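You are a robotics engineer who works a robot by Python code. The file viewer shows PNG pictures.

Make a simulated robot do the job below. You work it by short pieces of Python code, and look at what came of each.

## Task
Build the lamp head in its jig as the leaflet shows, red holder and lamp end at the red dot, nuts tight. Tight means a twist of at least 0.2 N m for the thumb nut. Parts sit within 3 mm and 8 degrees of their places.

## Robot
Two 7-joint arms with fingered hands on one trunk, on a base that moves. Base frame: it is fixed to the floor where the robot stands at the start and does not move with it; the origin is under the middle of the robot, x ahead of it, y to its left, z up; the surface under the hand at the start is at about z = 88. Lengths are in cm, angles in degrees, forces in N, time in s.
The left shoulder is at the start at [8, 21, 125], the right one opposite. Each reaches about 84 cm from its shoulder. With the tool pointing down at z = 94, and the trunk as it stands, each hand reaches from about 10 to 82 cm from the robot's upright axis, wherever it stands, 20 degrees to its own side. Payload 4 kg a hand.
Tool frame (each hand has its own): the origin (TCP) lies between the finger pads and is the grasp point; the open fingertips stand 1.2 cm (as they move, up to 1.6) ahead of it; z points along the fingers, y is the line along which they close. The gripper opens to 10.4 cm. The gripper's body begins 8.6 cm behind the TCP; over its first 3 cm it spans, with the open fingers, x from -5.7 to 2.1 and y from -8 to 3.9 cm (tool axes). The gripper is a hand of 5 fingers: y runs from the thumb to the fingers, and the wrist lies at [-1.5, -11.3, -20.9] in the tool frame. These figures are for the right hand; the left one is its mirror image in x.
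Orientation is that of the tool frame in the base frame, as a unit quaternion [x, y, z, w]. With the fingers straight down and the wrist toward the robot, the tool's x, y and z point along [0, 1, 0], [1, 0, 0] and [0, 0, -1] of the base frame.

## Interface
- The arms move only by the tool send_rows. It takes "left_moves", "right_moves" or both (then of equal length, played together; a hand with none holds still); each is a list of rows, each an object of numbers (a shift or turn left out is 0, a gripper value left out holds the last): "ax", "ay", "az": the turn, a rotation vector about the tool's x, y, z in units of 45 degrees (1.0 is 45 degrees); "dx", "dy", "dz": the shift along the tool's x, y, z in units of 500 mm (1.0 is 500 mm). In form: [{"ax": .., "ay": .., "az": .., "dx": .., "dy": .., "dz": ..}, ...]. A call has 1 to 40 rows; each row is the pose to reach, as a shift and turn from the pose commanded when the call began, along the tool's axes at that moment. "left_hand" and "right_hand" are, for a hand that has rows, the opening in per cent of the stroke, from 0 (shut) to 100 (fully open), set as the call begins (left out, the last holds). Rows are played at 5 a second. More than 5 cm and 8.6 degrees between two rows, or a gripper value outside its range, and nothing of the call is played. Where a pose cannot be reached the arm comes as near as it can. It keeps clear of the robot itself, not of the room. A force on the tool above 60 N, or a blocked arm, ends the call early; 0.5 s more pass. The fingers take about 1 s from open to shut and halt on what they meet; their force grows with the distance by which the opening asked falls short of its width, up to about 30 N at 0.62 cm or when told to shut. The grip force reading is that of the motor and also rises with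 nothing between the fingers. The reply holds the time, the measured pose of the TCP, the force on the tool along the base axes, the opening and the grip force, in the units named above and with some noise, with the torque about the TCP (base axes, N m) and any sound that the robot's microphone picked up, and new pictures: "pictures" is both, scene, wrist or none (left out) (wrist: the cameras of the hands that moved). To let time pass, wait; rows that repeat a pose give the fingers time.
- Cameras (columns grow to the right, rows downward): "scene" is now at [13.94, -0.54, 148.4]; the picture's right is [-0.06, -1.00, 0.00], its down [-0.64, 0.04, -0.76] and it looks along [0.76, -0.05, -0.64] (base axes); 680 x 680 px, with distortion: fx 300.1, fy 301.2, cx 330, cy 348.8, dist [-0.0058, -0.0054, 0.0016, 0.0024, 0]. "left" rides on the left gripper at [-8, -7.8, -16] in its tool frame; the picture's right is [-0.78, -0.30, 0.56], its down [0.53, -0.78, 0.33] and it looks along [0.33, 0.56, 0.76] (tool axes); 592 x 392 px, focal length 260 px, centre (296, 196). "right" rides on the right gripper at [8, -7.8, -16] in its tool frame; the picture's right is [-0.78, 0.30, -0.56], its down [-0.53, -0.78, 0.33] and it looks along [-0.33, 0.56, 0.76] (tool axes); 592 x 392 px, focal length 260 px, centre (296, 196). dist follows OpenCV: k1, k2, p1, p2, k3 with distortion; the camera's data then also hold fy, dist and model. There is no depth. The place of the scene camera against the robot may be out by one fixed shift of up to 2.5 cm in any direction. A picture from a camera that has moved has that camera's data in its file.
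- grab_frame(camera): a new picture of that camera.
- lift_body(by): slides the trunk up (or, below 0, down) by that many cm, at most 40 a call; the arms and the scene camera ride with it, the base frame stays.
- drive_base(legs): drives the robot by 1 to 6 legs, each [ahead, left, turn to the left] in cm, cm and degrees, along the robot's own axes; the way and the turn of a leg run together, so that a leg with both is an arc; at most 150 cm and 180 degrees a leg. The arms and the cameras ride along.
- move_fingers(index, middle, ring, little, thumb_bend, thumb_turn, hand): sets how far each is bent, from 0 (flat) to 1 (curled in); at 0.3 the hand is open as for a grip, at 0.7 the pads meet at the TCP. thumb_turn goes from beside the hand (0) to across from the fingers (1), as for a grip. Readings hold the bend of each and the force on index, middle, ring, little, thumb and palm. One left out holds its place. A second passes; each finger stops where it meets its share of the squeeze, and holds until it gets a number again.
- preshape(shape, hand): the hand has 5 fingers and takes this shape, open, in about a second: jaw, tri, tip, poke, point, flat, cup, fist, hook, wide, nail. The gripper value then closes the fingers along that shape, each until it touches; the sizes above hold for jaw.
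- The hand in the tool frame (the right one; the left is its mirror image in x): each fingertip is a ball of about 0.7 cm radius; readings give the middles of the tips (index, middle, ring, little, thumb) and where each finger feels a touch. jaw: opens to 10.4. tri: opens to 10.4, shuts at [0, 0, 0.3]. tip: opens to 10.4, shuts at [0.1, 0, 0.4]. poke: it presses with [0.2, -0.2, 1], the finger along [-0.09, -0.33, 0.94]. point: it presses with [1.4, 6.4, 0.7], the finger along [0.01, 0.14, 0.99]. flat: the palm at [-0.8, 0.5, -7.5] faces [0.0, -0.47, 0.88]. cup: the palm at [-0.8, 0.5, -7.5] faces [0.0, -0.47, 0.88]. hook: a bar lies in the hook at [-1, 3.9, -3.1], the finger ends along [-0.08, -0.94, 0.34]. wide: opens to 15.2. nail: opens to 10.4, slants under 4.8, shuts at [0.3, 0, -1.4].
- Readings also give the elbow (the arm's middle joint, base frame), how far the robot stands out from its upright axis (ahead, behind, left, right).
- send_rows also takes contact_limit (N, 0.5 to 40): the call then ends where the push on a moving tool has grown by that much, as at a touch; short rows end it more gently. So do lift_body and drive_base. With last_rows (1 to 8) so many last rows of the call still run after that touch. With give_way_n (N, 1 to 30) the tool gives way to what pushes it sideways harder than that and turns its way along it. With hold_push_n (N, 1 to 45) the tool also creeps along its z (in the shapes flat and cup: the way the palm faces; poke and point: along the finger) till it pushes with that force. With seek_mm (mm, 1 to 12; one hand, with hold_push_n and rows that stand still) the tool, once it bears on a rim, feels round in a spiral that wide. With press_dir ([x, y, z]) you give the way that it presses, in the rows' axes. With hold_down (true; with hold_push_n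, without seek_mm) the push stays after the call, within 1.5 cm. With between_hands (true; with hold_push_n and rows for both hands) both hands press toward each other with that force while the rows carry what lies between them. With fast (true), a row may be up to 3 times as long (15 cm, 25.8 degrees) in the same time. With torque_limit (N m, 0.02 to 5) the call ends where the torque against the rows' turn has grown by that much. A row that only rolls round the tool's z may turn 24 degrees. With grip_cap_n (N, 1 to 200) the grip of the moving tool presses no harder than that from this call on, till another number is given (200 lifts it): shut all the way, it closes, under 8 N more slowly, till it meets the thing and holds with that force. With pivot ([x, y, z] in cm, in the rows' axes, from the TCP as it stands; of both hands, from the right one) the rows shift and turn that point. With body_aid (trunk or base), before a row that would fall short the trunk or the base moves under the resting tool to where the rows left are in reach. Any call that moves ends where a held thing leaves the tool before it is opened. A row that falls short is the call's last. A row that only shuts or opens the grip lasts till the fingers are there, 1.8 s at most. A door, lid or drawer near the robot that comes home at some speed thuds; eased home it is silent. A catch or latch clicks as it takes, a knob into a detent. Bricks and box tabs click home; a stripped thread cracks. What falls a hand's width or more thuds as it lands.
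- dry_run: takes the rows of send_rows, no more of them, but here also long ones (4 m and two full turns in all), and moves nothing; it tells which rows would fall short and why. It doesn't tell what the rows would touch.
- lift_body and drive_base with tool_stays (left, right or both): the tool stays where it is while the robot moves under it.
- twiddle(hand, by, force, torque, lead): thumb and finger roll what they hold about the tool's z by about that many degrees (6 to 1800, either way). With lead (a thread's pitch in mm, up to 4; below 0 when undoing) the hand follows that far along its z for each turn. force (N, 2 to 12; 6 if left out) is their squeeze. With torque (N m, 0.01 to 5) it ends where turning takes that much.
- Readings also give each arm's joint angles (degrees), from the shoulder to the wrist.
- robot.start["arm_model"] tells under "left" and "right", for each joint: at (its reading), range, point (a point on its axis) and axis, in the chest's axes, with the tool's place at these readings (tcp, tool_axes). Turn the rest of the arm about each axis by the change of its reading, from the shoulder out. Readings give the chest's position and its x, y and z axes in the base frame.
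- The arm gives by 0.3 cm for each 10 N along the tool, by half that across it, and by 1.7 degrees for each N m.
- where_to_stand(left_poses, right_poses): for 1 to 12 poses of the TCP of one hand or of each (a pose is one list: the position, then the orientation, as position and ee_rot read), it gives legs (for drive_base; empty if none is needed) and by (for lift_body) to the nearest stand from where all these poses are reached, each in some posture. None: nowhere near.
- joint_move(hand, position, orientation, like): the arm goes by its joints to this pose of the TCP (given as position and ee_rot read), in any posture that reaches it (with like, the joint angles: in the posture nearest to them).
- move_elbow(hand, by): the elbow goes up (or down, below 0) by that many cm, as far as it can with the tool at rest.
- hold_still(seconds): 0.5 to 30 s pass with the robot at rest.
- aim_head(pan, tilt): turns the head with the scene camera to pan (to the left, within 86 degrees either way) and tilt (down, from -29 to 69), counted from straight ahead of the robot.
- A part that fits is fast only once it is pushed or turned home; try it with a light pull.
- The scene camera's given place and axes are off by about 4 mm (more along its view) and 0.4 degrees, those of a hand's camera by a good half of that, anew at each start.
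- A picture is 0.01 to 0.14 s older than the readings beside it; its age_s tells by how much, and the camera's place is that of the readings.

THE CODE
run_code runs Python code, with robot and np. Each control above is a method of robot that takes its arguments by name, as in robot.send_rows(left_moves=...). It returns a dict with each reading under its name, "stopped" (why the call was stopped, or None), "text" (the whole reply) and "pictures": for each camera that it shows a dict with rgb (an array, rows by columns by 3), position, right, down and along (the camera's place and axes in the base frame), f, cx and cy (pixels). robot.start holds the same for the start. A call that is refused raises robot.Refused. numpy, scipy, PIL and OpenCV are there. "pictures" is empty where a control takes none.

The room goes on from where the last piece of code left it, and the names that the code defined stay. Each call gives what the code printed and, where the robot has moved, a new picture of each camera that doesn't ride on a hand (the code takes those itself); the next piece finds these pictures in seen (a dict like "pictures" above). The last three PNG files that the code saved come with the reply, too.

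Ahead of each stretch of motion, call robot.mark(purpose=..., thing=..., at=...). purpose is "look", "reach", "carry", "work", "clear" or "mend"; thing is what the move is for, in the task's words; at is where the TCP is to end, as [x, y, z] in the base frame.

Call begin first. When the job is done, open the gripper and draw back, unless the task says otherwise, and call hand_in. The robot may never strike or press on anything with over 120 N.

Request:
begin()

```text
The code runs in /workdir/runs/start0.
t: 0.0
left_position: [50.84, 27.11, 121.05]
left_ee_rot: [0.707, 0.707, -0.001, -0.001]
left_ft_force: [0.2, -1.1, 0.6]
left_ft_torque: [0.03, -0.01, 0.0]
left_grip_width: 10.39
left_grip_force: 0.0
left_shape: jaw
left_bend: [0.3, 0.3, 0.3, 0.3, 0.3, 0.97]
left_finger forces: [0.1, 0.1, 0.0, 0.1, 0.0, 0.0]
left_fingertips: [[-0.59, 5.83, 0.29], [1.1, 5.9, 0.36], [2.79, 5.99, 0.06], [4.3, 5.65, -1.94], [0.04, -5.91, 0.18]]
left_joint angles: [44.6, 79.3, -37.0, 98.0, 55.7, -112.6, 26.9]
left_elbow: [28.09, 42.32, 117.79]
right_position: [55.35, -21.06, 114.86]
right_ee_rot: [0.707, 0.707, -0.001, -0.001]
right_ft_force: [0.7, -0.2, 0.4]
right_ft_torque: [-0.02, 0.01, -0.01]
right_grip_width: 10.38
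right_grip_force: 0.0
right_shape: jaw
right_bend: [0.3, 0.3, 0.3, 0.3, 0.3, 0.97]
right_finger forces: [0.0, 0.0, 0.1, 0.1, 0.1, 0.1]
right_fingertips: [[0.56, 5.74, 0.27], [-1.09, 5.89, 0.48], [-2.81, 5.89, 0.0], [-4.29, 5.73, -1.95], [-0.02, -5.87, 0.18]]
right_joint angles: [-14.2, 62.0, 21.9, 95.8, -19.3, -115.5, -17.8]
right_elbow: [32.78, -14.01, 109.56]
trunk travel left (down, up): [-62.5, 21.5]
robot x, y, heading: [0.1, -0.01, -0.2]
stands out: [62.9, 27.0, 50.0, 28.8]
chest position: [0.37, 0.01, 124.92]
chest axes: [[1.0, 0.0, -0.003], [0.0, 1.0, -0.0007], [0.003, 0.0007, 1.0]]
head pan, tilt: [-3.6, 40.0]
at 0 s; pictures: scene
```

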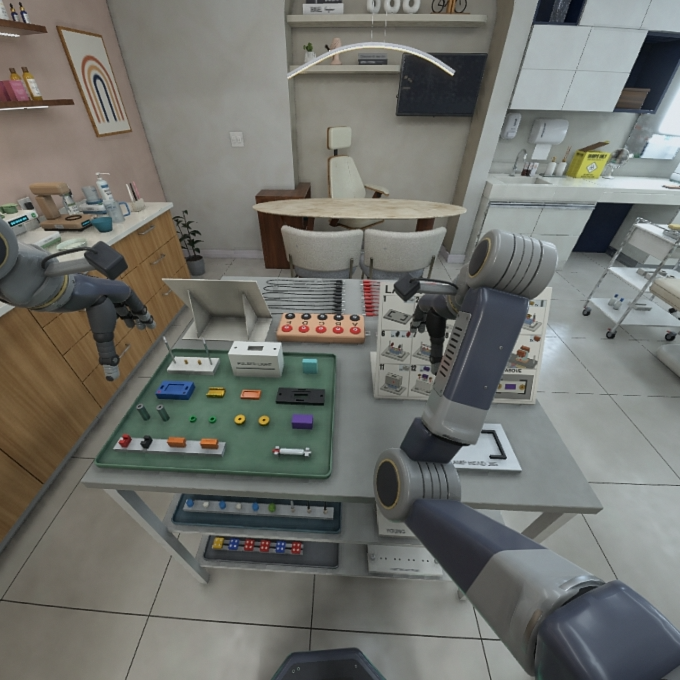

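```python
from PIL import Image
import cv2, os
print(robot.start.keys())
print(robot.start['arm_model'])
def save(p,name,crop=None,s=1):
    im=Image.fromarray(np.asarray(p['rgb']).astype('uint8'))
    if crop: im=im.crop(crop)
    if s!=1: im=im.resize((int(im.width*s),int(im.height*s)),Image.LANCZOS)
    im.save(name)
r=robot.grab_frame(camera='scene'); print(r.keys()); 
print({k:v for k,v in r['pictures']['scene'].items() if k!='rgb'})
S0=r['pictures']['scene']
save(S0,'a.png',(70,260,380,500),4)
R0=robot.grab_frame(camera='right')['pictures']['right']
L0=robot.grab_frame(camera='left')['pictures']['left']
save(R0,'r.png',None,2);save(L0,'l.png',None,2)
print({k:v for k,v in R0.items() if k!='rgb'})
```

```text
dict_keys(['stopped', 'text', 't', 'left_position', 'left_ee_rot', 'left_ft_force', 'left_ft_torque', 'left_grip_width', 'left_grip_force', 'left_shape', 'left_bend', 'left_finger forces', 'left_fingertips', 'left_joint angles', 'left_elbow', 'right_position', 'right_ee_rot', 'right_ft_force', 'right_ft_torque', 'right_grip_width', 'right_grip_force', 'right_shape', 'right_bend', 'right_finger forces', 'right_fingertips', 'right_joint angles', 'right_elbow', 'trunk travel left (down, up)', 'robot x, y, heading', 'stands out', 'chest position', 'chest axes', 'head pan, tilt', 'pictures', 'arm_model'])
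{'left': {'at': [44.64, 79.33, -36.98, 98.04, 55.65, -112.6, 26.89], 'range': [[-107.0, 107.0], [-66.0, 124.0], [-147.0, 147.0], [2.0, 147.0], [-164.0, 164.0], [-115.0, 115.0], [-172.0, 172.0]], 'point': [[7.61, 20.9, 7.05], [7.63, 20.91, 0.05], [13.93, 27.12, -1.6], [27.57, 42.28, -7.0], [30.09, 36.99, 0.86], [38.72, 28.46, 17.26], [42.95, 28.46, 11.69]], 'axis': [[-0.003, -0.0007, 1.0], [0.7026, -0.7116, 0.0016], [-0.6998, -0.6906, 0.1826], [0.4837, -0.6462, -0.5902], [-0.4226, 0.4181, -0.8041], [-0.3598, -0.8917, -0.2745], [-0.6055, -0.0007, 0.7958]], 'slides': [False, False, False, False, False, False, False], 'tcp': [50.16, 26.97, -3.61], 'tool_axes': [[-0.0001, 1.0, 0.0007], [1.0, 0.0001, 0.0046], [0.0046, 0.0007, -1.0]]}, 'right': {'at': [-14.24, 62.04, 21.92, 95.76, -19.33, -115.55, -17.79], 'range': [[-107.0, 107.0], [-66.0, 124.0], [-147.0, 147.0], [2.0, 147.0], [-164.0, 164.0], [-115.0, 115.0], [-172.0, 172.0]], 'point': [[7.61, -21.1, 7.02], [7.63, -21.09, 0.02], [15.35, -19.13, -4.18], [32.33, -14.05, -15.61], [34.58, -17.09, -6.56], [43.19, -22.72, 11.06], [47.43, -22.72, 5.49]], 'axis': [[0.003, 0.0007, -1.0], [0.2459, -0.9693, 0.0], [0.8575, 0.2176, -0.4662], [0.0594, -0.942, -0.3303], [0.4223, -0.2761, 0.8634], [-0.2433, -0.9521, -0.1855], [0.6057, 0.0002, -0.7957]], 'slides': [False, False, False, False, False, False, False], 'tcp': [54.64, -21.21, -9.81], 'tool_axes': [[0.0003, 1.0, 0.0004], [1.0, -0.0003, 0.0049], [0.0049, 0.0004, -1.0]]}}
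dict_keys(['stopped', 'text', 'taken', 'pictures'])
{'position': array([ 13.94,  -0.54, 148.4 ]), 'right': array([-6.230e-02, -9.981e-01,  9.000e-04]), 'down': array([-0.6435,  0.0395, -0.7645]), 'along': array([ 0.7629, -0.0482, -0.6447]), 'f': 300.1, 'cx': 330.0, 'cy': 348.8, 'fy': 301.2, 'dist': array([-0.0058, -0.0054,  0.0016,  0.0024,  0.    ]), 'model': 'radial', 'age_s': 0.038}
{'position': array([ 47.67, -13.1 , 130.85]), 'right': array([ 0.2962, -0.776 ,  0.5568]), 'down': array([-0.778 , -0.5342, -0.3306]), 'along': array([ 0.5541, -0.3352, -0.762 ]), 'f': 260.1, 'cx': 296.0, 'cy': 196.0, 'age_s': 0.045}
at 0 s; pictures: a.png, r.png, l.png
```

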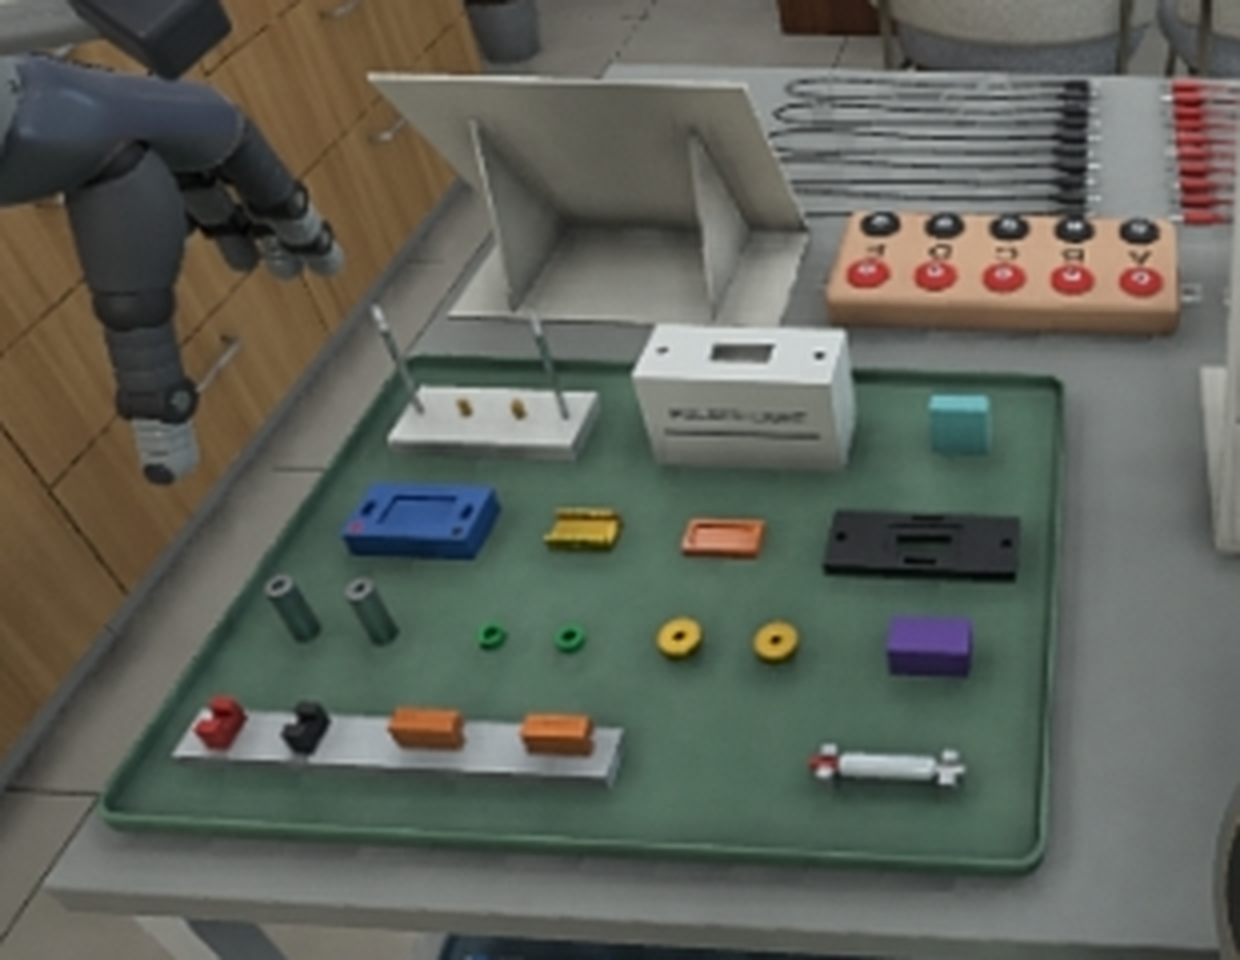

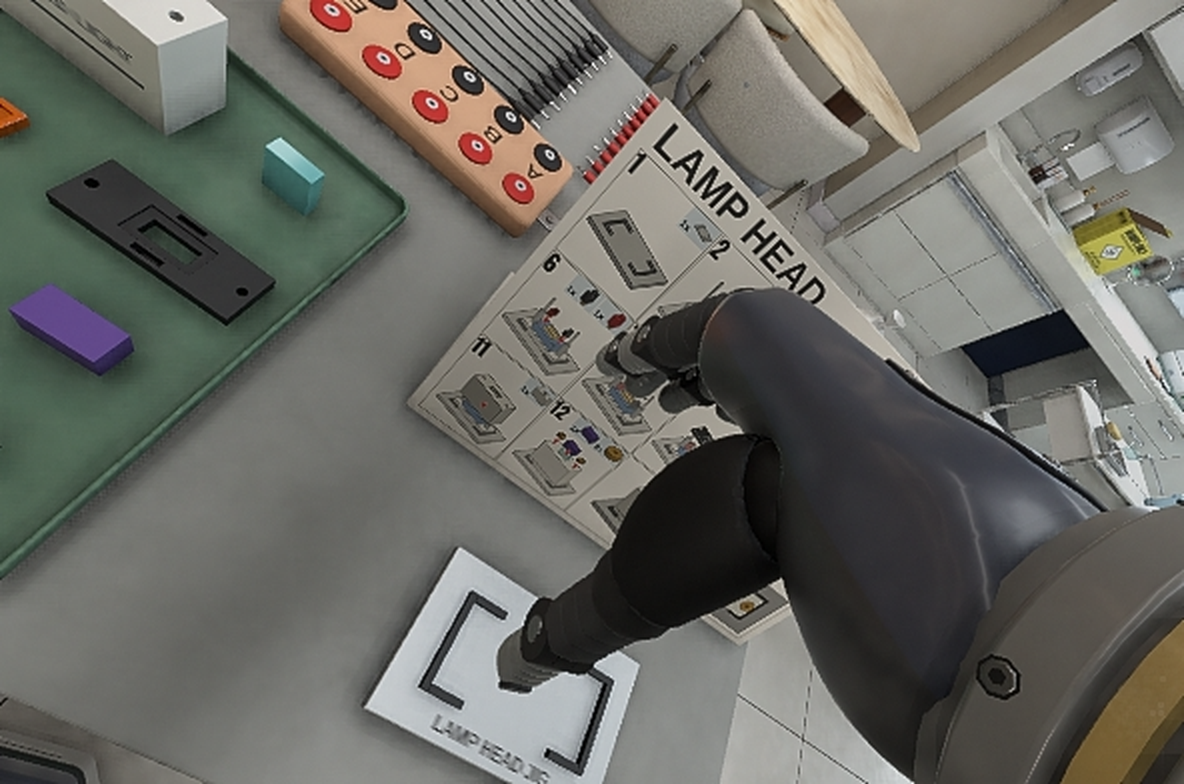

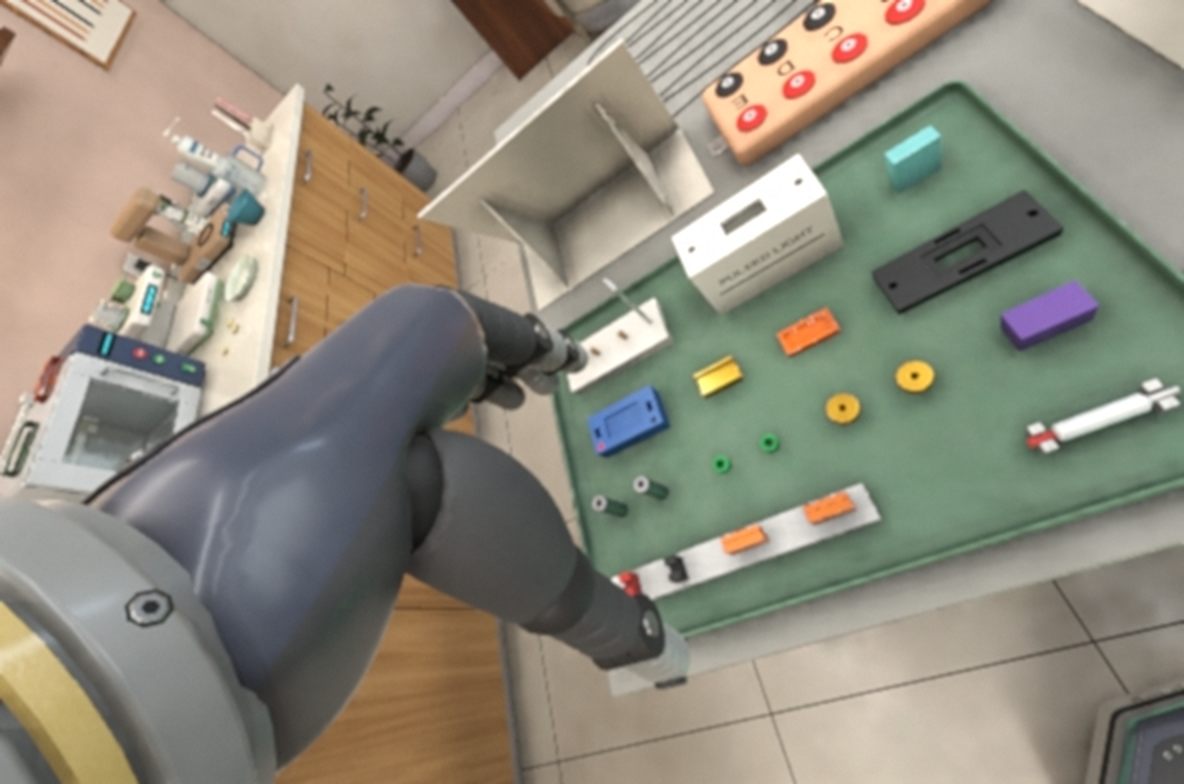

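```python
from scipy.spatial.transform import Rotation as Rot
np.set_printoptions(precision=2,suppress=True,linewidth=160)
def ray(p,u,v):
    if 'dist' in p and p['dist'] is not None:
        K=np.array([[p['f'],0,p['cx']],[0,p.get('fy',p['f']),p['cy']],[0,0,1.]])
        x,y=cv2.undistortPoints(np.array([[[u,v]]],float),K,np.array(p['dist'],float))[0,0]
    else:
        x=(u-p['cx'])/p['f'];y=(v-p['cy'])/p['f']
    d=np.array(p['along'])+x*np.array(p['right'])+y*np.array(p['down'])
    return np.array(p['position'],float),d/np.linalg.norm(d)
def onz(p,u,v,z):
    o,d=ray(p,u,v);return o+d*(z-o[2])/d[2]
def proj(p,X):
    X=np.atleast_2d(np.array(X,float))-np.array(p['position'])
    c=np.stack([X@np.array(p['right']),X@np.array(p['down']),X@np.array(p['along'])],1)
    K=np.array([[p['f'],0,p['cx']],[0,p.get('fy',p['f']),p['cy']],[0,0,1.]])
    d=np.array(p['dist'],float) if p.get('dist') is not None else np.zeros(5)
    return cv2.projectPoints(c,np.zeros(3),np.zeros(3),K,d)[0][:,0]
def tri(*obs):
    A=np.zeros((3,3));b=np.zeros(3);rs=[]
    for p,u,v in obs:
        o,d=ray(p,u,v);M=np.eye(3)-np.outer(d,d);A+=M;b+=M@o;rs.append((o,M))
    X=np.linalg.solve(A,b)
    return X,np.array([np.linalg.norm(M@(X-o)) for o,M in rs])
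save(S0,'a.png',(360,260,580,500),5)
print(tri((S0,70+922/4,260+541/4),(L0,962/2,254/2),(R0,168/2,240/2)))
print(tri((S0,70+819/4,260+356/4),(L0,798/2,182/2),(R0,176/2,16/2)))
print(tri((S0,70+1140/4,260+281/4),(R0,519/2,187/2)))
print('leaflet TL',tri((S0,380,281),(R0,665/2,98/2)))
print('leaflet BL',tri((S0,376,397),(R0,408/2,403/2)))
for q in [(458,547),(365,707),(640,664)]: print(onz(R0,q[0]/2,q[1]/2,88.5))
```

```text
(array([67.26,  3.56, 88.99]), array([0.91, 0.58, 0.57]))
(array([78.36, 10.47, 96.16]), array([1.14, 0.62, 0.63]))
(array([ 99.74, -14.49,  84.89]), array([0.74, 0.74]))
leaflet TL (array([ 80.82, -17.4 , 114.08]), array([0.83, 0.83]))
leaflet BL (array([ 68.53, -16.72,  84.15]), array([0.15, 0.15]))
[ 58.05 -25.52  88.5 ]
[ 46.04 -24.35  88.5 ]
[ 56.04 -45.99  88.5 ]
at 0 s; pictures: a.png
```

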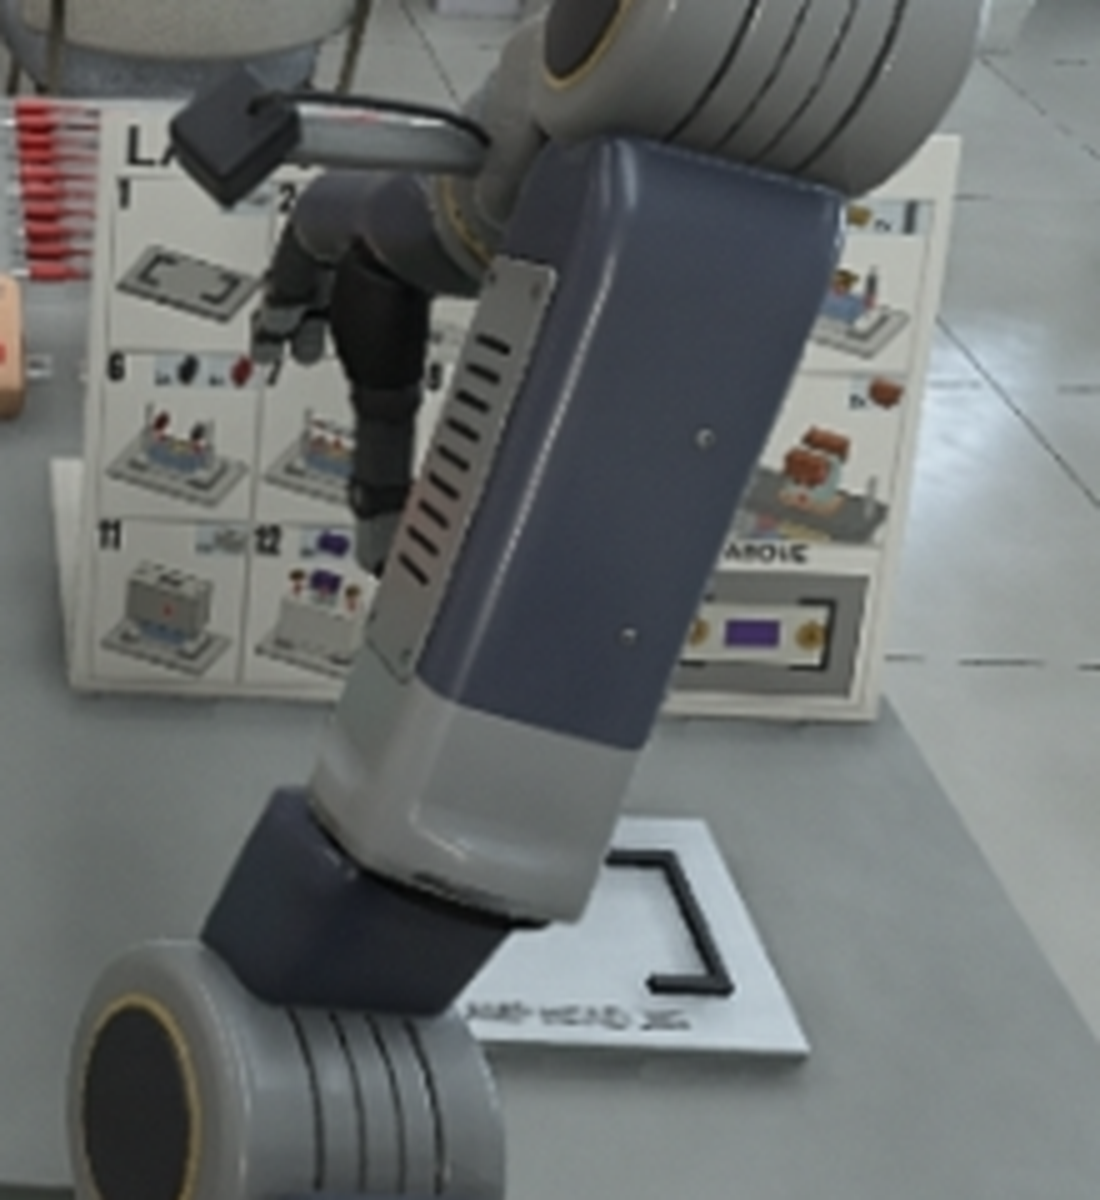

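```python
from scipy.optimize import least_squares
pts=[((70+922/4,260+541/4),(962/2,254/2),(168/2,240/2)),
((70+819/4,260+356/4),(798/2,182/2),(176/2,16/2)),
((70+838/4,260+543/4),(893/2,286/2),(92/2,183/2)),
((70+1006/4,260+549/4),(1031/2,213/2),(243/2,292/2)),
((70+1072/4,260+281/4),None,(476/2,147/2)),
((70+868/4,260+274/4),(750/2,118/2),(331/2,12/2)),
((70+935/4,260+277/4),(798/2,82/2),(382/2,61/2)),
]
XX=[]
for s,l,r_ in pts:
    if l is None: continue
    X,e=tri((L0,*l),(R0,*r_));print(X,e);XX.append((X,s))
def f(o):
    p=dict(S0);p['position']=S0['position']+o
    return np.concatenate([proj(p,X)[0]-s for X,s in XX]+[o*0.3])
sol=least_squares(f,np.zeros(3));print(sol.x,sol.fun)
SOFF=sol.x
def sc(p):
    q=dict(p);q['position']=np.array(p['position'])+SOFF;return q
S=sc(S0)
print('TL',tri((S,380,281),(R0,665/2,98/2)))
print('BL',tri((S,375,398),(R0,408/2,403/2)))
print('BR',tri((S,535,404),(R0,740/2,643/2)))
print('jig FR',tri((S,501,424),(R0,640/2,664/2)))
for q in [(82,483),(340,497),(602,510),(536,400)]: print(onz(S,*q,88))
print(robot.start['text'][:300])
```

```text
[67.16  3.37 90.13] [0.14 0.14]
[78.24 10.26 97.14] [0.04 0.04]
[67.99  8.79 90.05] [0.06 0.06]
[66.96 -2.11 89.96] [0.02 0.02]
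[94.58  8.31 92.3 ] [0.02 0.02]
[93.77  2.64 92.5 ] [0.12 0.12]
[ 0.66 -0.46  2.03] [ 0.24  1.17 -0.24  0.68  0.71 -0.58  0.11 -0.78 -0.8  -0.1  -0.22 -0.54  0.2  -0.14  0.61]
TL (array([ 83.7 , -18.12, 113.81]), array([0.25, 0.25]))
BL (array([ 66.42, -16.24,  88.99]), array([0.03, 0.03]))
BR (array([ 62.17, -57.98,  88.67]), array([0.07, 0.07]))
jig FR (array([ 55.78, -44.96,  89.85]), array([0.02, 0.02]))
[47.79 49.92 88.  ]
[41.79 -4.76 88.  ]
[ 35.94 -56.37  88.  ]
[ 63.94 -59.57  88.  ]
t: 0.0
left_position: [50.84, 27.11, 121.05]
left_ee_rot: [0.707, 0.707, -0.001, -0.001]
left_ft_force: [0.2, -1.1, 0.6]
left_ft_torque: [0.03, -0.01, 0.0]
left_grip_width: 10.39
left_grip_force: 0.0
left_shape: jaw
left_bend: [0.3, 0.3, 0.3, 0.3, 0.3, 0.97]
left_finger forces: [0.1, 0.1, 0.0, 0.1,
at 0 s; pictures: none, as the robot has not moved
```

```python
AM=robot.start['arm_model']
def fk(hand,q,links=False):
    m=AM[hand];R=np.eye(3);t=np.zeros(3);P=[]
    for i in range(7):
        a=np.array(m['axis'][i]);a=a/np.linalg.norm(a);p=np.array(m['point'][i])
        P.append(R@p+t)
        Ri=Rot.from_rotvec(a*np.radians(q[i]-m['at'][i])).as_matrix()
        t=t+R@(p-Ri@p);R=R@Ri
    T=R@np.array(m['tcp'])+t;A=R@np.array(m['tool_axes']).T
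    return (T,A,np.array(P)) if links else (T,A)
def ik(hand,pos,Rm,chest,yaw=0,q0=None,w=0.002):
    m=AM[hand];rg=np.array(m['range']);C=Rot.from_euler('z',yaw,degrees=True).as_matrix()
    p=C.T@(np.array(pos)-chest);Rt=C.T@Rm
    if q0 is None:q0=np.array(m['at'])
    q0=np.clip(q0,rg[:,0]+1,rg[:,1]-1);mid=rg.mean(1);h=(rg[:,1]-rg[:,0])/2
    def f(q):
        T,A=fk(hand,q)
        return np.concatenate([T-p,20*Rot.from_matrix(A@Rt.T).as_rotvec(),0.1*((q-mid)/h)**3,w*0.1*(q-q0)])
    s=least_squares(f,q0,bounds=(rg[:,0],rg[:,1]))
    return s.x,np.linalg.norm(s.fun[:6]),np.min(np.minimum(s.x-rg[:,0],rg[:,1]-s.x))
RD=np.array([[0,1,0],[1,0,0],[0,0,-1.]]).T
def Rz(a):return Rot.from_euler('z',a,degrees=True).as_matrix()
def down(yaw=0):return Rz(yaw)@RD
st=robot.start
Rt0=Rot.from_quat(st['right_ee_rot']).as_matrix()
CAMR=Rt0.T@np.stack([R0['right'],R0['down'],R0['along']],1);CAMP=Rt0.T@(R0['position']-st['right_position'])
print(CAMR,CAMP)
def camat(pos,Rm):
    A=Rm@CAMR
    return dict(position=np.array(pos)+Rm@CAMP,right=A[:,0],down=A[:,1],along=A[:,2],f=260.1,cx=296.,cy=196.)
mask=np.zeros((392,592),np.uint8)
cv2.fillPoly(mask,[np.array([(296,178),(320,158),(370,143),(405,147),(445,180),(545,258),(592,250),(592,392),(440,392),(400,335),(388,290),(330,318),(290,338),(255,348),(246,330),(262,298),(298,280),(310,240),(335,218),(328,200)])],1)
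mask=cv2.dilate(mask,np.ones((9,9),np.uint8))
free=np.pad(1-mask,1);dtf=cv2.distanceTransform(free,cv2.DIST_L2,5)[1:-1,1:-1]-cv2.distanceTransform(1-free,cv2.DIST_L2,5)[1:-1,1:-1]
LB=np.array([66.42,-16.24,88.9]);LU=np.array([62.17,-57.98,88.9])-LB;LV=np.array([83.7,-18.12,113.81])-LB
LN=np.cross(LU,LV);LN/=np.linalg.norm(LN);print(LN,np.linalg.norm(LU),np.linalg.norm(LV))
handpts=np.array([[x,y,z] for x in(-5.8,2.4) for y in(-6.8,7.4) for z in(1.1,-12.9)]+[[10,-7.8,-16]])
from scipy.optimize import differential_evolution
def score(x,u0,u1,v0=0.02,v1=0.88,verbose=False):
    Rm=Rot.from_rotvec(np.radians(x[3:])).as_matrix()@RD;c=camat(x[:3],Rm)
    g=np.array([LB+a*LU+b*LV for a in np.linspace(u0,u1,6) for b in np.linspace(v0,v1,6)])
    A=np.stack([c['right'],c['down'],c['along']],1)
    def pr(g):
        k=(g-c['position'])@A;return k[:,:2]/np.maximum(k[:,2:],1)*260+[296,196]
    uv=pr(g);du=pr(g+LU/42*.1)-uv;dv=pr(g+LV/30*.1)-uv
    res=np.array([np.linalg.svd(np.stack([a,b]),compute_uv=False)[1] for a,b in zip(du,dv)])*10
    cl=np.clip(uv,[0,0],[591,391]);out=np.linalg.norm(cl-uv,axis=1)
    d=dtf[cl[:,1].astype(int),cl[:,0].astype(int)]-out
    hp=handpts@Rm.T+x[:3]
    clr=min(((hp-LB)@LN).min(),hp[:,2].min()-90)
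    if verbose:print(res.min(),res.mean(),d.min(),clr)
    return -(res.min()+res.mean())/2+0.05*np.maximum(3-d,0).sum()+2*max(4-clr,0)+0.02*np.linalg.norm(x[3:])
for u0,u1 in[(0.02,0.6),(0.4,0.98)]:
    s=differential_evolution(score,[(40,75),(-70,-15),(95,125),(-50,50),(-60,30),(-60,60)],args=(u0,u1),seed=1,maxiter=60,popsize=10,tol=1e-3)
    print(s.x);score(s.x,u0,u1,verbose=True)
    print(ik('right',s.x[:3],Rot.from_rotvec(np.radians(s.x[3:])).as_matrix()@RD,np.array([0.37,0,124.9])))
```

```text
[[-0.78 -0.53 -0.34]
 [ 0.29 -0.78  0.56]
 [-0.56  0.33  0.76]] [  7.96  -7.73 -15.97]
[-0.82  0.08  0.57] 41.955811278057766 30.375004526748633
[ 70.52 -38.6  115.1  -32.22 -15.23  41.27]
8.685946547823896 9.79038967217352 3.0 4.0774907898665695
(array([ 38.41,  74.92, -36.78,  58.58,  49.99, -71.45, -55.31]), np.float64(8.490923955604862e-05), np.float64(43.55306918006421))
[ 59.35 -58.4  102.68  22.19 -24.59 -12.17]
8.728718321337093 9.562127570257365 3.0 4.02727750090534
(array([ 49.2 ,  57.08,   9.55,  46.  ,  47.54, -71.8 , -37.73]), np.float64(8.901132611866092e-05), np.float64(43.19781734896878))
at 0 s; pictures: none, as the robot has not moved
```

```python
from scipy.spatial.transform import Slerp
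from scipy.interpolate import CubicSpline, PchipInterpolator
last=dict(robot.start)
def upd(r):
    global last
    for k,v in r.items():
        if k!='pictures': last[k]=v
    return r
def pose(h='right'):
    return np.array(last[h+'_position'],float),Rot.from_quat(last[h+'_ee_rot']).as_matrix()
def mkpath(p0,Ra,wps,step=4.0,astep=7.5,blend=3.0,ease=True):
    # polyline through the waypoints with rounded corners; returns list of (p,R)
    P=[np.array(p0,float)];Rs=[Ra]
    for w in wps:
        if isinstance(w,tuple) and len(w)==2: P.append(np.array(w[0],float));Rs.append(w[1])
        else: P.append(np.array(w,float));Rs.append(Rs[-1])
    rv=[Rot.from_matrix(R_@Ra.T).as_rotvec() for R_ in Rs]
    X=np.array([np.r_[p,np.degrees(r)] for p,r in zip(P,rv)])
    def ln(d): return max(np.linalg.norm(d[:3])/step,np.linalg.norm(d[3:])/astep)
    D=[X[0]]
    for i in range(1,len(X)-1):
        a=X[i-1]-X[i];b=X[i+1]-X[i]
        fa=min(0.45,blend/max(np.linalg.norm(a[:3]),1e-6));fb=min(0.45,blend/max(np.linalg.norm(b[:3]),1e-6))
        for t in np.linspace(0,1,12): D.append((1-t)**2*(X[i]+fa*a)+2*t*(1-t)*X[i]+t*t*(X[i]+fb*b))
    D.append(X[-1]);D=np.array(D)
    s=np.r_[0,np.cumsum([ln(d)+1e-9 for d in np.diff(D,axis=0)])];L=s[-1]
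    if ease and L>1.0:
        n=int(np.ceil(L+1.2));w=np.ones(n)
        w[0]=0.55;w[-1]=0.35
        if n>2:w[-2]=0.75
        while (w/w.sum()*L).max()>1.0:
            w=np.insert(w,1,1.0)
        ss=np.cumsum(w)/w.sum()*L
    else:
        n=max(1,int(np.ceil(L)));ss=np.linspace(0,L,n+1)[1:]
    Y=np.stack([np.interp(ss,s,D[:,k]) for k in range(6)],1)
    return [(y[:3],Rot.from_rotvec(np.radians(y[3:])).as_matrix()@Ra) for y in Y]
def torows(p0,Ra,path):
    rows=[]
    for p,R_ in path:
        d=Ra.T@(p-p0)/50;a=np.degrees(Rot.from_matrix(Ra.T@R_).as_rotvec())/45
        rows.append(dict(dx=float(d[0]),dy=float(d[1]),dz=float(d[2]),ax=float(a[0]),ay=float(a[1]),az=float(a[2])))
    return rows
def brief(r,h='right'):
    p,R_=pose(h)
    e=np.degrees(Rot.from_matrix(R_@RD.T).as_rotvec())
    print('t',r.get('t'),'stop',r.get('stopped'),'p',p,'rv',e,'F',r.get(h+'_ft_force'),'T',r.get(h+'_ft_torque'),'w',r.get(h+'_grip_width'),'gf',r.get(h+'_grip_force'),'ff',r.get(h+'_finger forces'))
    known=('t:','left_','right_','trunk travel','robot x','stands out','chest ','head pan')
    for l in r['text'].split('\n'):
        if not l.startswith(known) and l.strip(): print('   >',l)
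def go(wps,h='right',grip=None,step=4.0,astep=7.5,blend=3.0,hold=0,dry=False,ease=True,**kw):
    p0,Ra=pose(h)
    path=mkpath(p0,Ra,wps,step,astep,blend,ease);path+= [path[-1]]*hold
    rows=torows(p0,Ra,path);a={h+'_moves':rows}
    if dry:
        print(len(rows),robot.dry_run(**a)['text']);return
    if grip is not None:a[h+'_hand']=float(grip)
    r=upd(robot.send_rows(**a,**kw));brief(r,h);return r
def shot(cam='right',n=1):
    ps=[robot.grab_frame(camera=cam)['pictures'][cam] for i in range(n)]
    p=dict(ps[0]);p['rgb']=np.mean([q['rgb'] for q in ps],0).round().astype('uint8')
    for k in('position','right','down','along'):p[k]=np.mean([q[k] for q in ps],0)
    return p
def warp(p,O,U,V,w,h):
    # picture of plane O + a*U + b*V ; a in 0..1 over w px, b in 0..1 over h px
    a,b=np.meshgrid((np.arange(w)+.5)/w,(np.arange(h)+.5)/h)
    X=np.array(O)+a.reshape(-1,1)*np.array(U)+b.reshape(-1,1)*np.array(V)
    uv=proj(p,X).astype('float32').reshape(h,w,2)
    return cv2.remap(np.asarray(p['rgb']),uv[...,0],uv[...,1],cv2.INTER_LANCZOS4)
def sc2(x):
    return score(x,0.02,0.41)
s=differential_evolution(sc2,[(40,75),(-70,-15),(95,125),(-40,30),(-60,30),(-40,40)],seed=1,maxiter=80,popsize=12,tol=1e-3)
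print(s.x);score(s.x,.02,.41,verbose=True);VX=s.x
for k in(0,0.29,0.58):
    print(ik('right',VX[:3]+k*LU,Rot.from_rotvec(np.radians(VX[3:])).as_matrix()@RD,np.array([0.37,0,124.9])))
```

```text
[ 63.21 -36.15 101.2   19.27 -31.67 -30.65]
9.420238046647668 11.634510541183332 4.0 4.0000000052863305
(array([ -7.13,  30.34,  38.54,  91.92,   6.1 , -53.47,   2.29]), np.float64(1.302269897885553e-05), np.float64(55.0846920233204))
(array([ 16.3 ,  37.39,  32.58,  79.72,  20.82, -57.82, -13.84]), np.float64(2.6590038920982317e-05), np.float64(57.175161265535756))
(array([ 33.48,  51.06,  33.99,  57.42,  26.93, -59.49, -30.52]), np.float64(3.424899531443467e-05), np.float64(55.419454223915174))
at 0 s; pictures: none, as the robot has not moved
```

```python
RV=Rot.from_rotvec(np.radians(VX[3:])).as_matrix()@RD
robot.mark(purpose='look',thing='leaflet',at=list(map(float,VX[:3])))
go([(VX[:3],RV)])
V1=shot('right',4);save(V1,'r.png',None,2)
Image.fromarray(warp(V1,LB+LV,LU*0.62,-LV,1300,1500)).save('w.png')
```

```text
t 2.7 stop None p [ 63.12 -36.24 101.2 ] rv [ 19.45 -31.8  -30.47] F [0.0, -0.2, 0.4] T [0.02, 0.01, 0.01] w 10.38 gf 0.0 ff [0.1, 0.0, 0.1, 0.0, 0.0, 0.0]
   > right joints allow a turn about the tool's z of: [190.0, -180.0]
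at 3 s; pictures: scene, r.png, w.png
```

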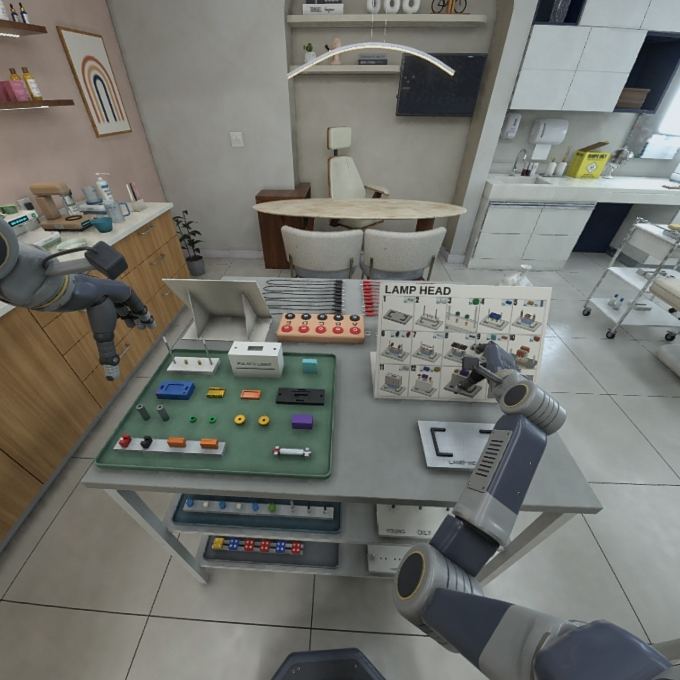

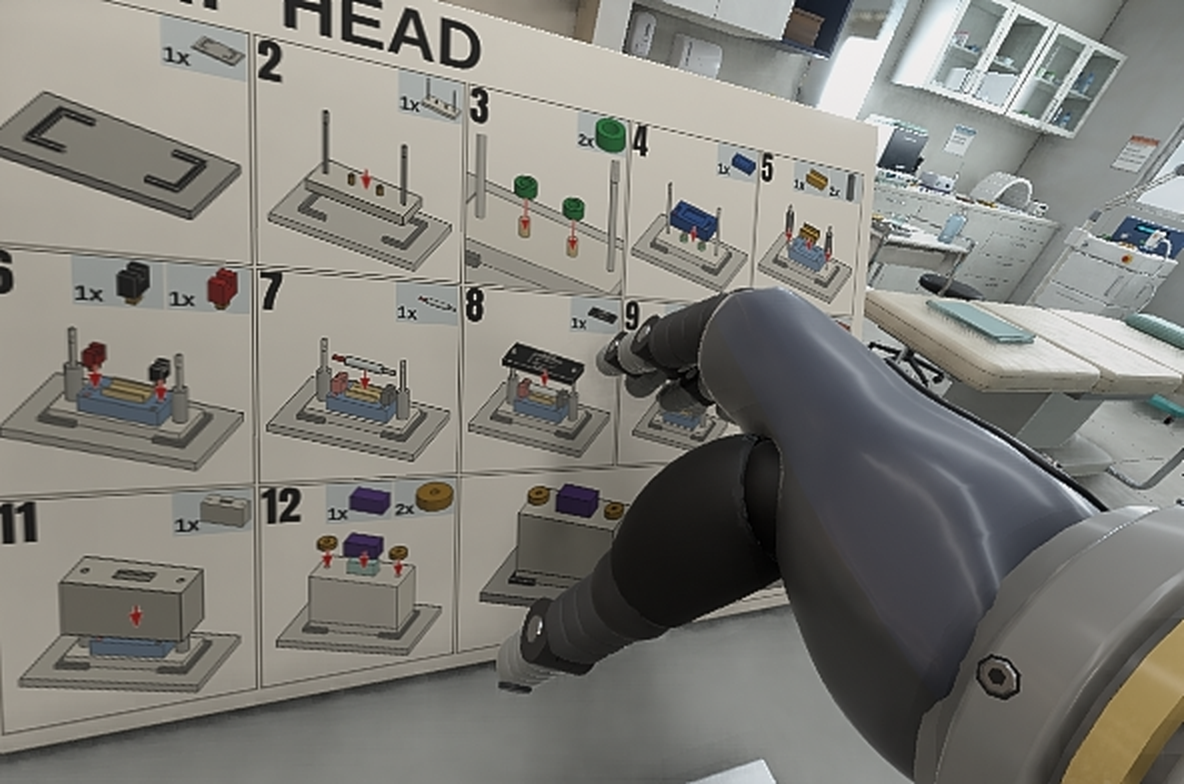

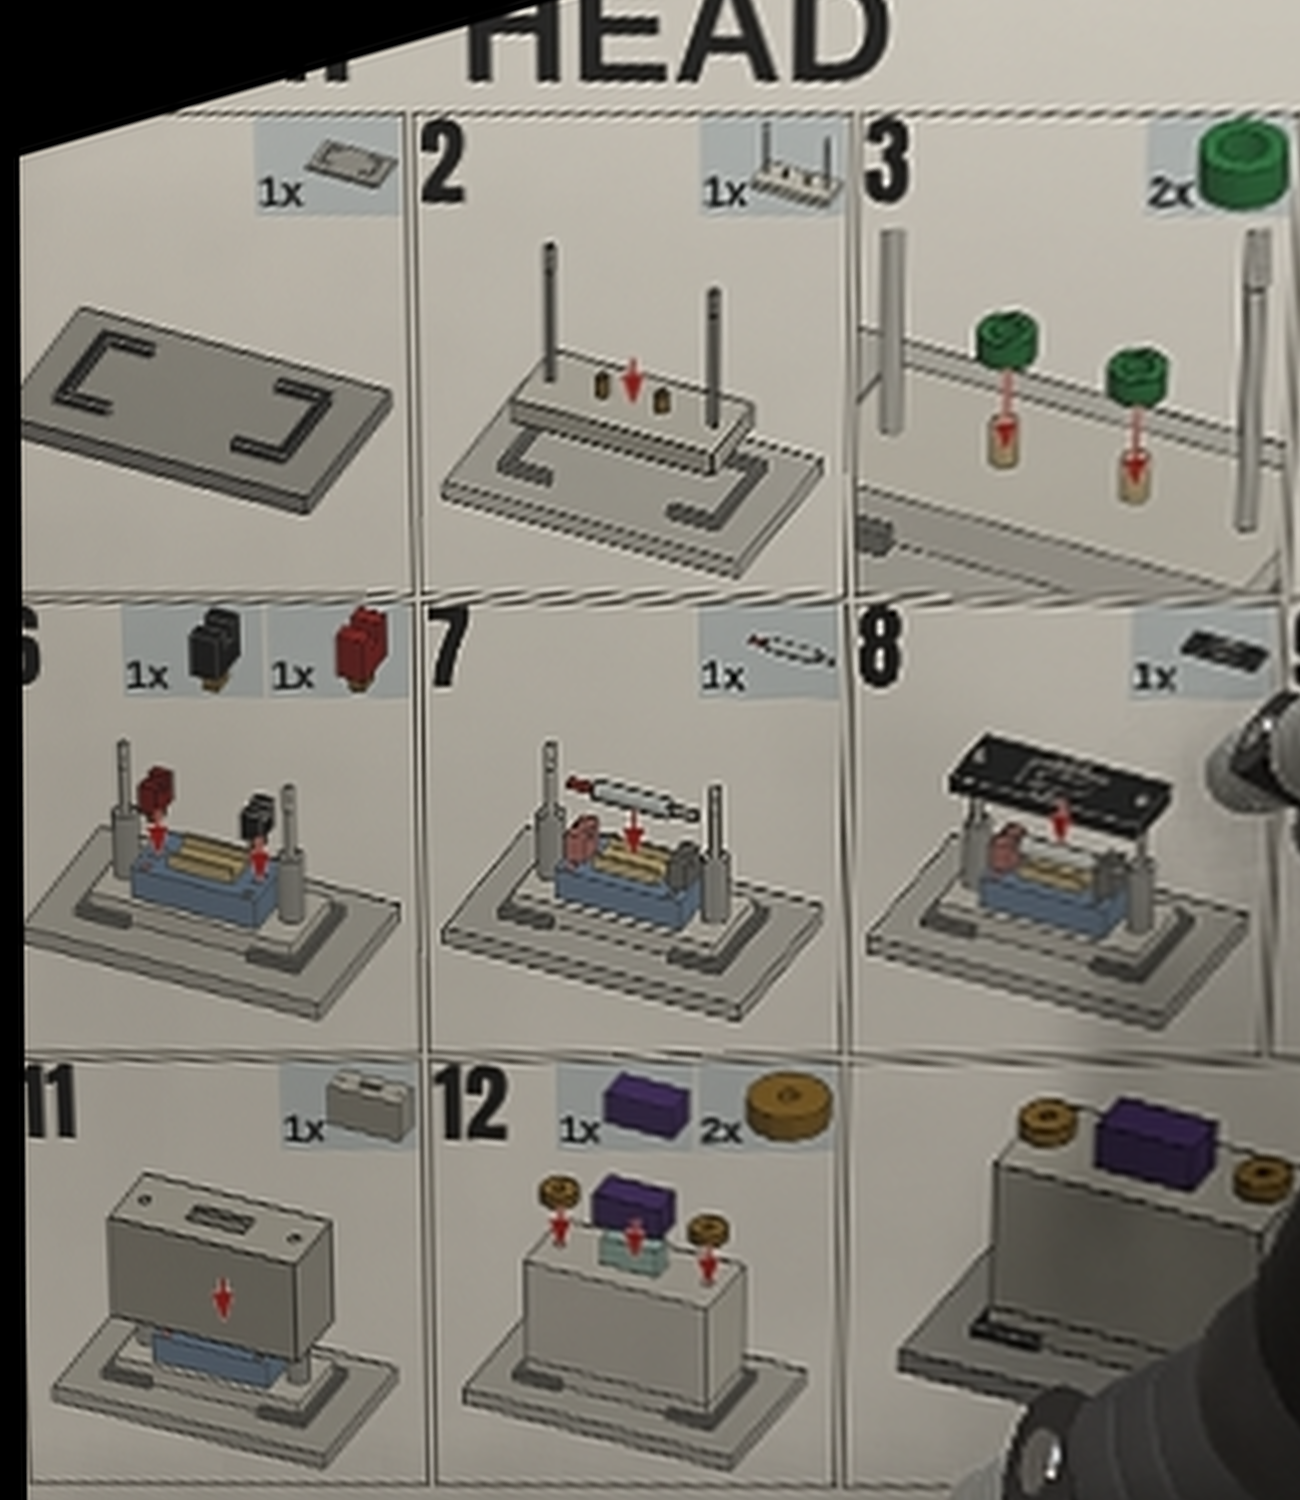

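```python
S1=shot('scene',6)
tg=VX[:3]+0.56*LU
robot.mark(purpose='look',thing='leaflet',at=list(map(float,tg)))
go([(tg,RV)])
V2=shot('right',4);save(V2,'r.png',None,2)
Image.fromarray(warp(V2,LB+LV*0.9+0.56*LU,LU*0.44,-LV*0.9,1100,1600)).save('w.png')
```

```text
t 5.4 stop None p [ 60.68 -59.6  101.38] rv [ 19.37 -31.73 -30.89] F [-0.4, 0.0, -0.1] T [0.0, -0.01, 0.01] w 10.38 gf 0.1 ff [0.0, 0.0, 0.0, 0.0, 0.0, 0.0]
   > right joints allow a turn about the tool's z of: [120.0, -60.0]
at 5 s; pictures: scene, r.png, w.png
```

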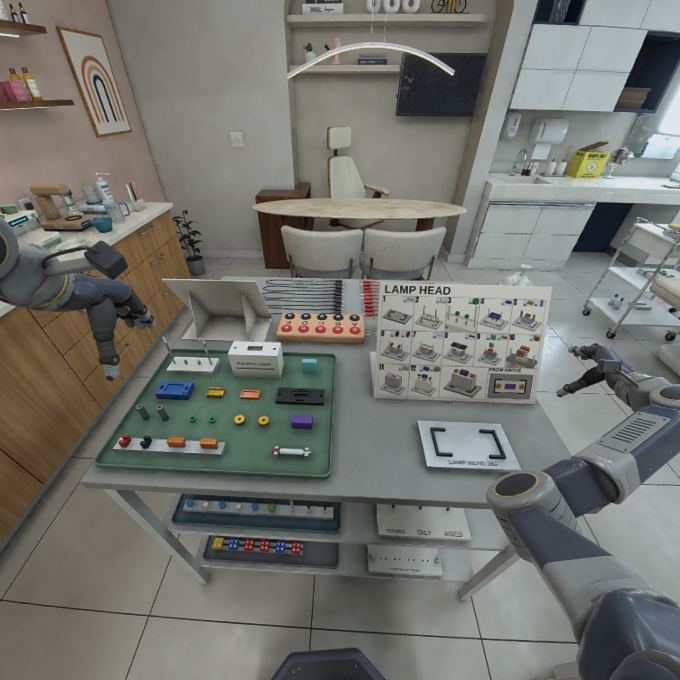

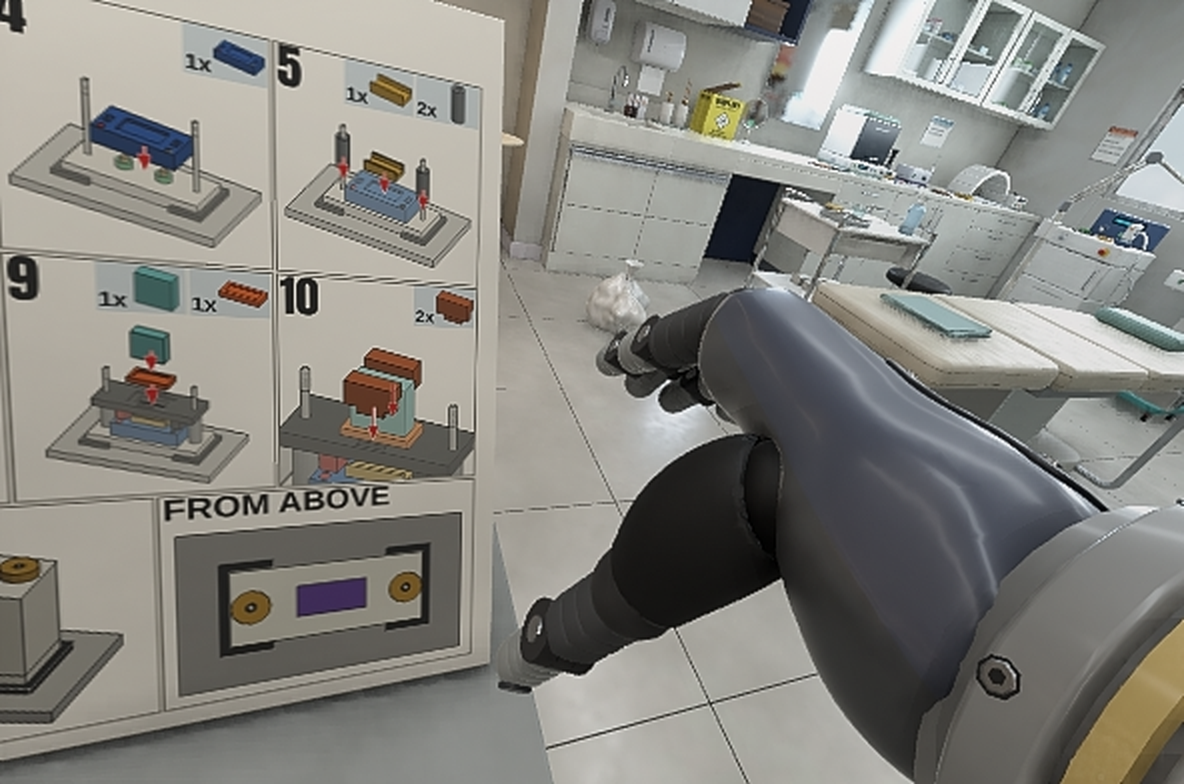

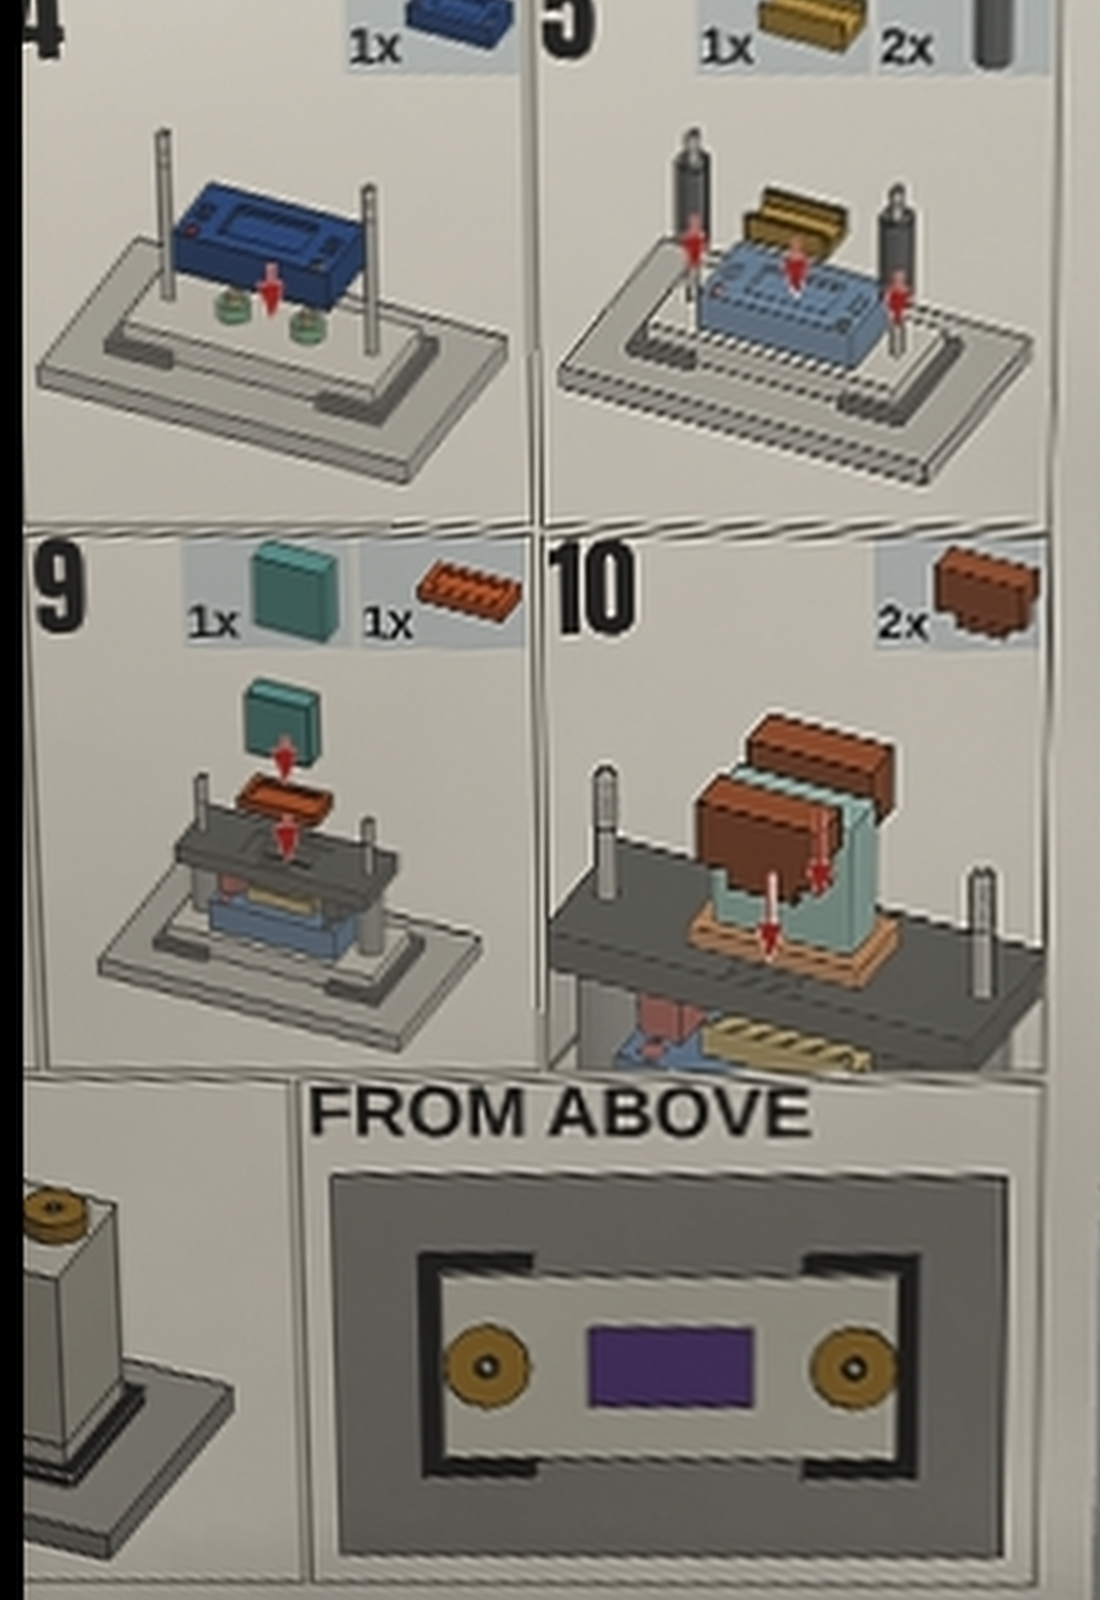

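```python
S2=sc(shot('scene',12));L1=shot('left',12)
print(S2['position'],L1['position'])
def zoom(p,name,box,s=6,grid=10,marks=None,gam=1.0,lines=None):
    x0,y0,x1,y1=[int(round(v)) for v in box]
    rgb=np.asarray(p['rgb']).astype('float32')
    M=np.array([[1/s,0,x0-0.5+0.5/s],[0,1/s,y0-0.5+0.5/s]])
    im=cv2.warpAffine(rgb,M,(int((x1-x0)*s),int((y1-y0)*s)),flags=cv2.INTER_CUBIC|cv2.WARP_INVERSE_MAP)
    im=(255*(np.clip(im,0,255)/255)**gam).astype('uint8').copy()
    def T(u,v):return ((u-x0+0.5)*s-0.5,(v-y0+0.5)*s-0.5)
    def Ti(u,v):a=T(u,v);return (int(round(a[0]*16)),int(round(a[1]*16)))
    if grid:
        for u in range((x0//grid+1)*grid,x1,grid):
            a=int(T(u,0)[0]);cv2.line(im,(a,0),(a,8),(255,255,0),1);cv2.putText(im,str(u),(a-12,20),0,0.38,(255,255,0),1,cv2.LINE_AA)
        for v in range((y0//grid+1)*grid,y1,grid):
            a=int(T(0,v)[1]);cv2.line(im,(0,a),(8,a),(255,255,0),1);cv2.putText(im,str(v),(10,a+4),0,0.38,(255,255,0),1,cv2.LINE_AA)
    if marks is not None:
        for u,v in proj(p,marks): cv2.circle(im,Ti(u,v),32,(255,0,255),-1,cv2.LINE_AA,4)
    if lines is not None:
        for k,Lx in enumerate(lines):
            col=(255,0,255)
            if isinstance(Lx,tuple):Lx,col=Lx
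            uv=proj(p,Lx)
            for a,b in zip(uv[:-1],uv[1:]):cv2.line(im,Ti(*a),Ti(*b),col,1,cv2.LINE_AA,4)
    if name:Image.fromarray(im).save(name)
    return im
zoom(S2,'a.png',(105,325,335,475),6)
zoom(L1,'b.png',(270,50,592,320),4.5,20)
zoom(S2,'c.png',(405,410,535,480),8);
```

```text
[ 14.59  -1.16 150.42] [ 43.06  19.07 137.05]
at 5 s; pictures: a.png, b.png, c.png
```

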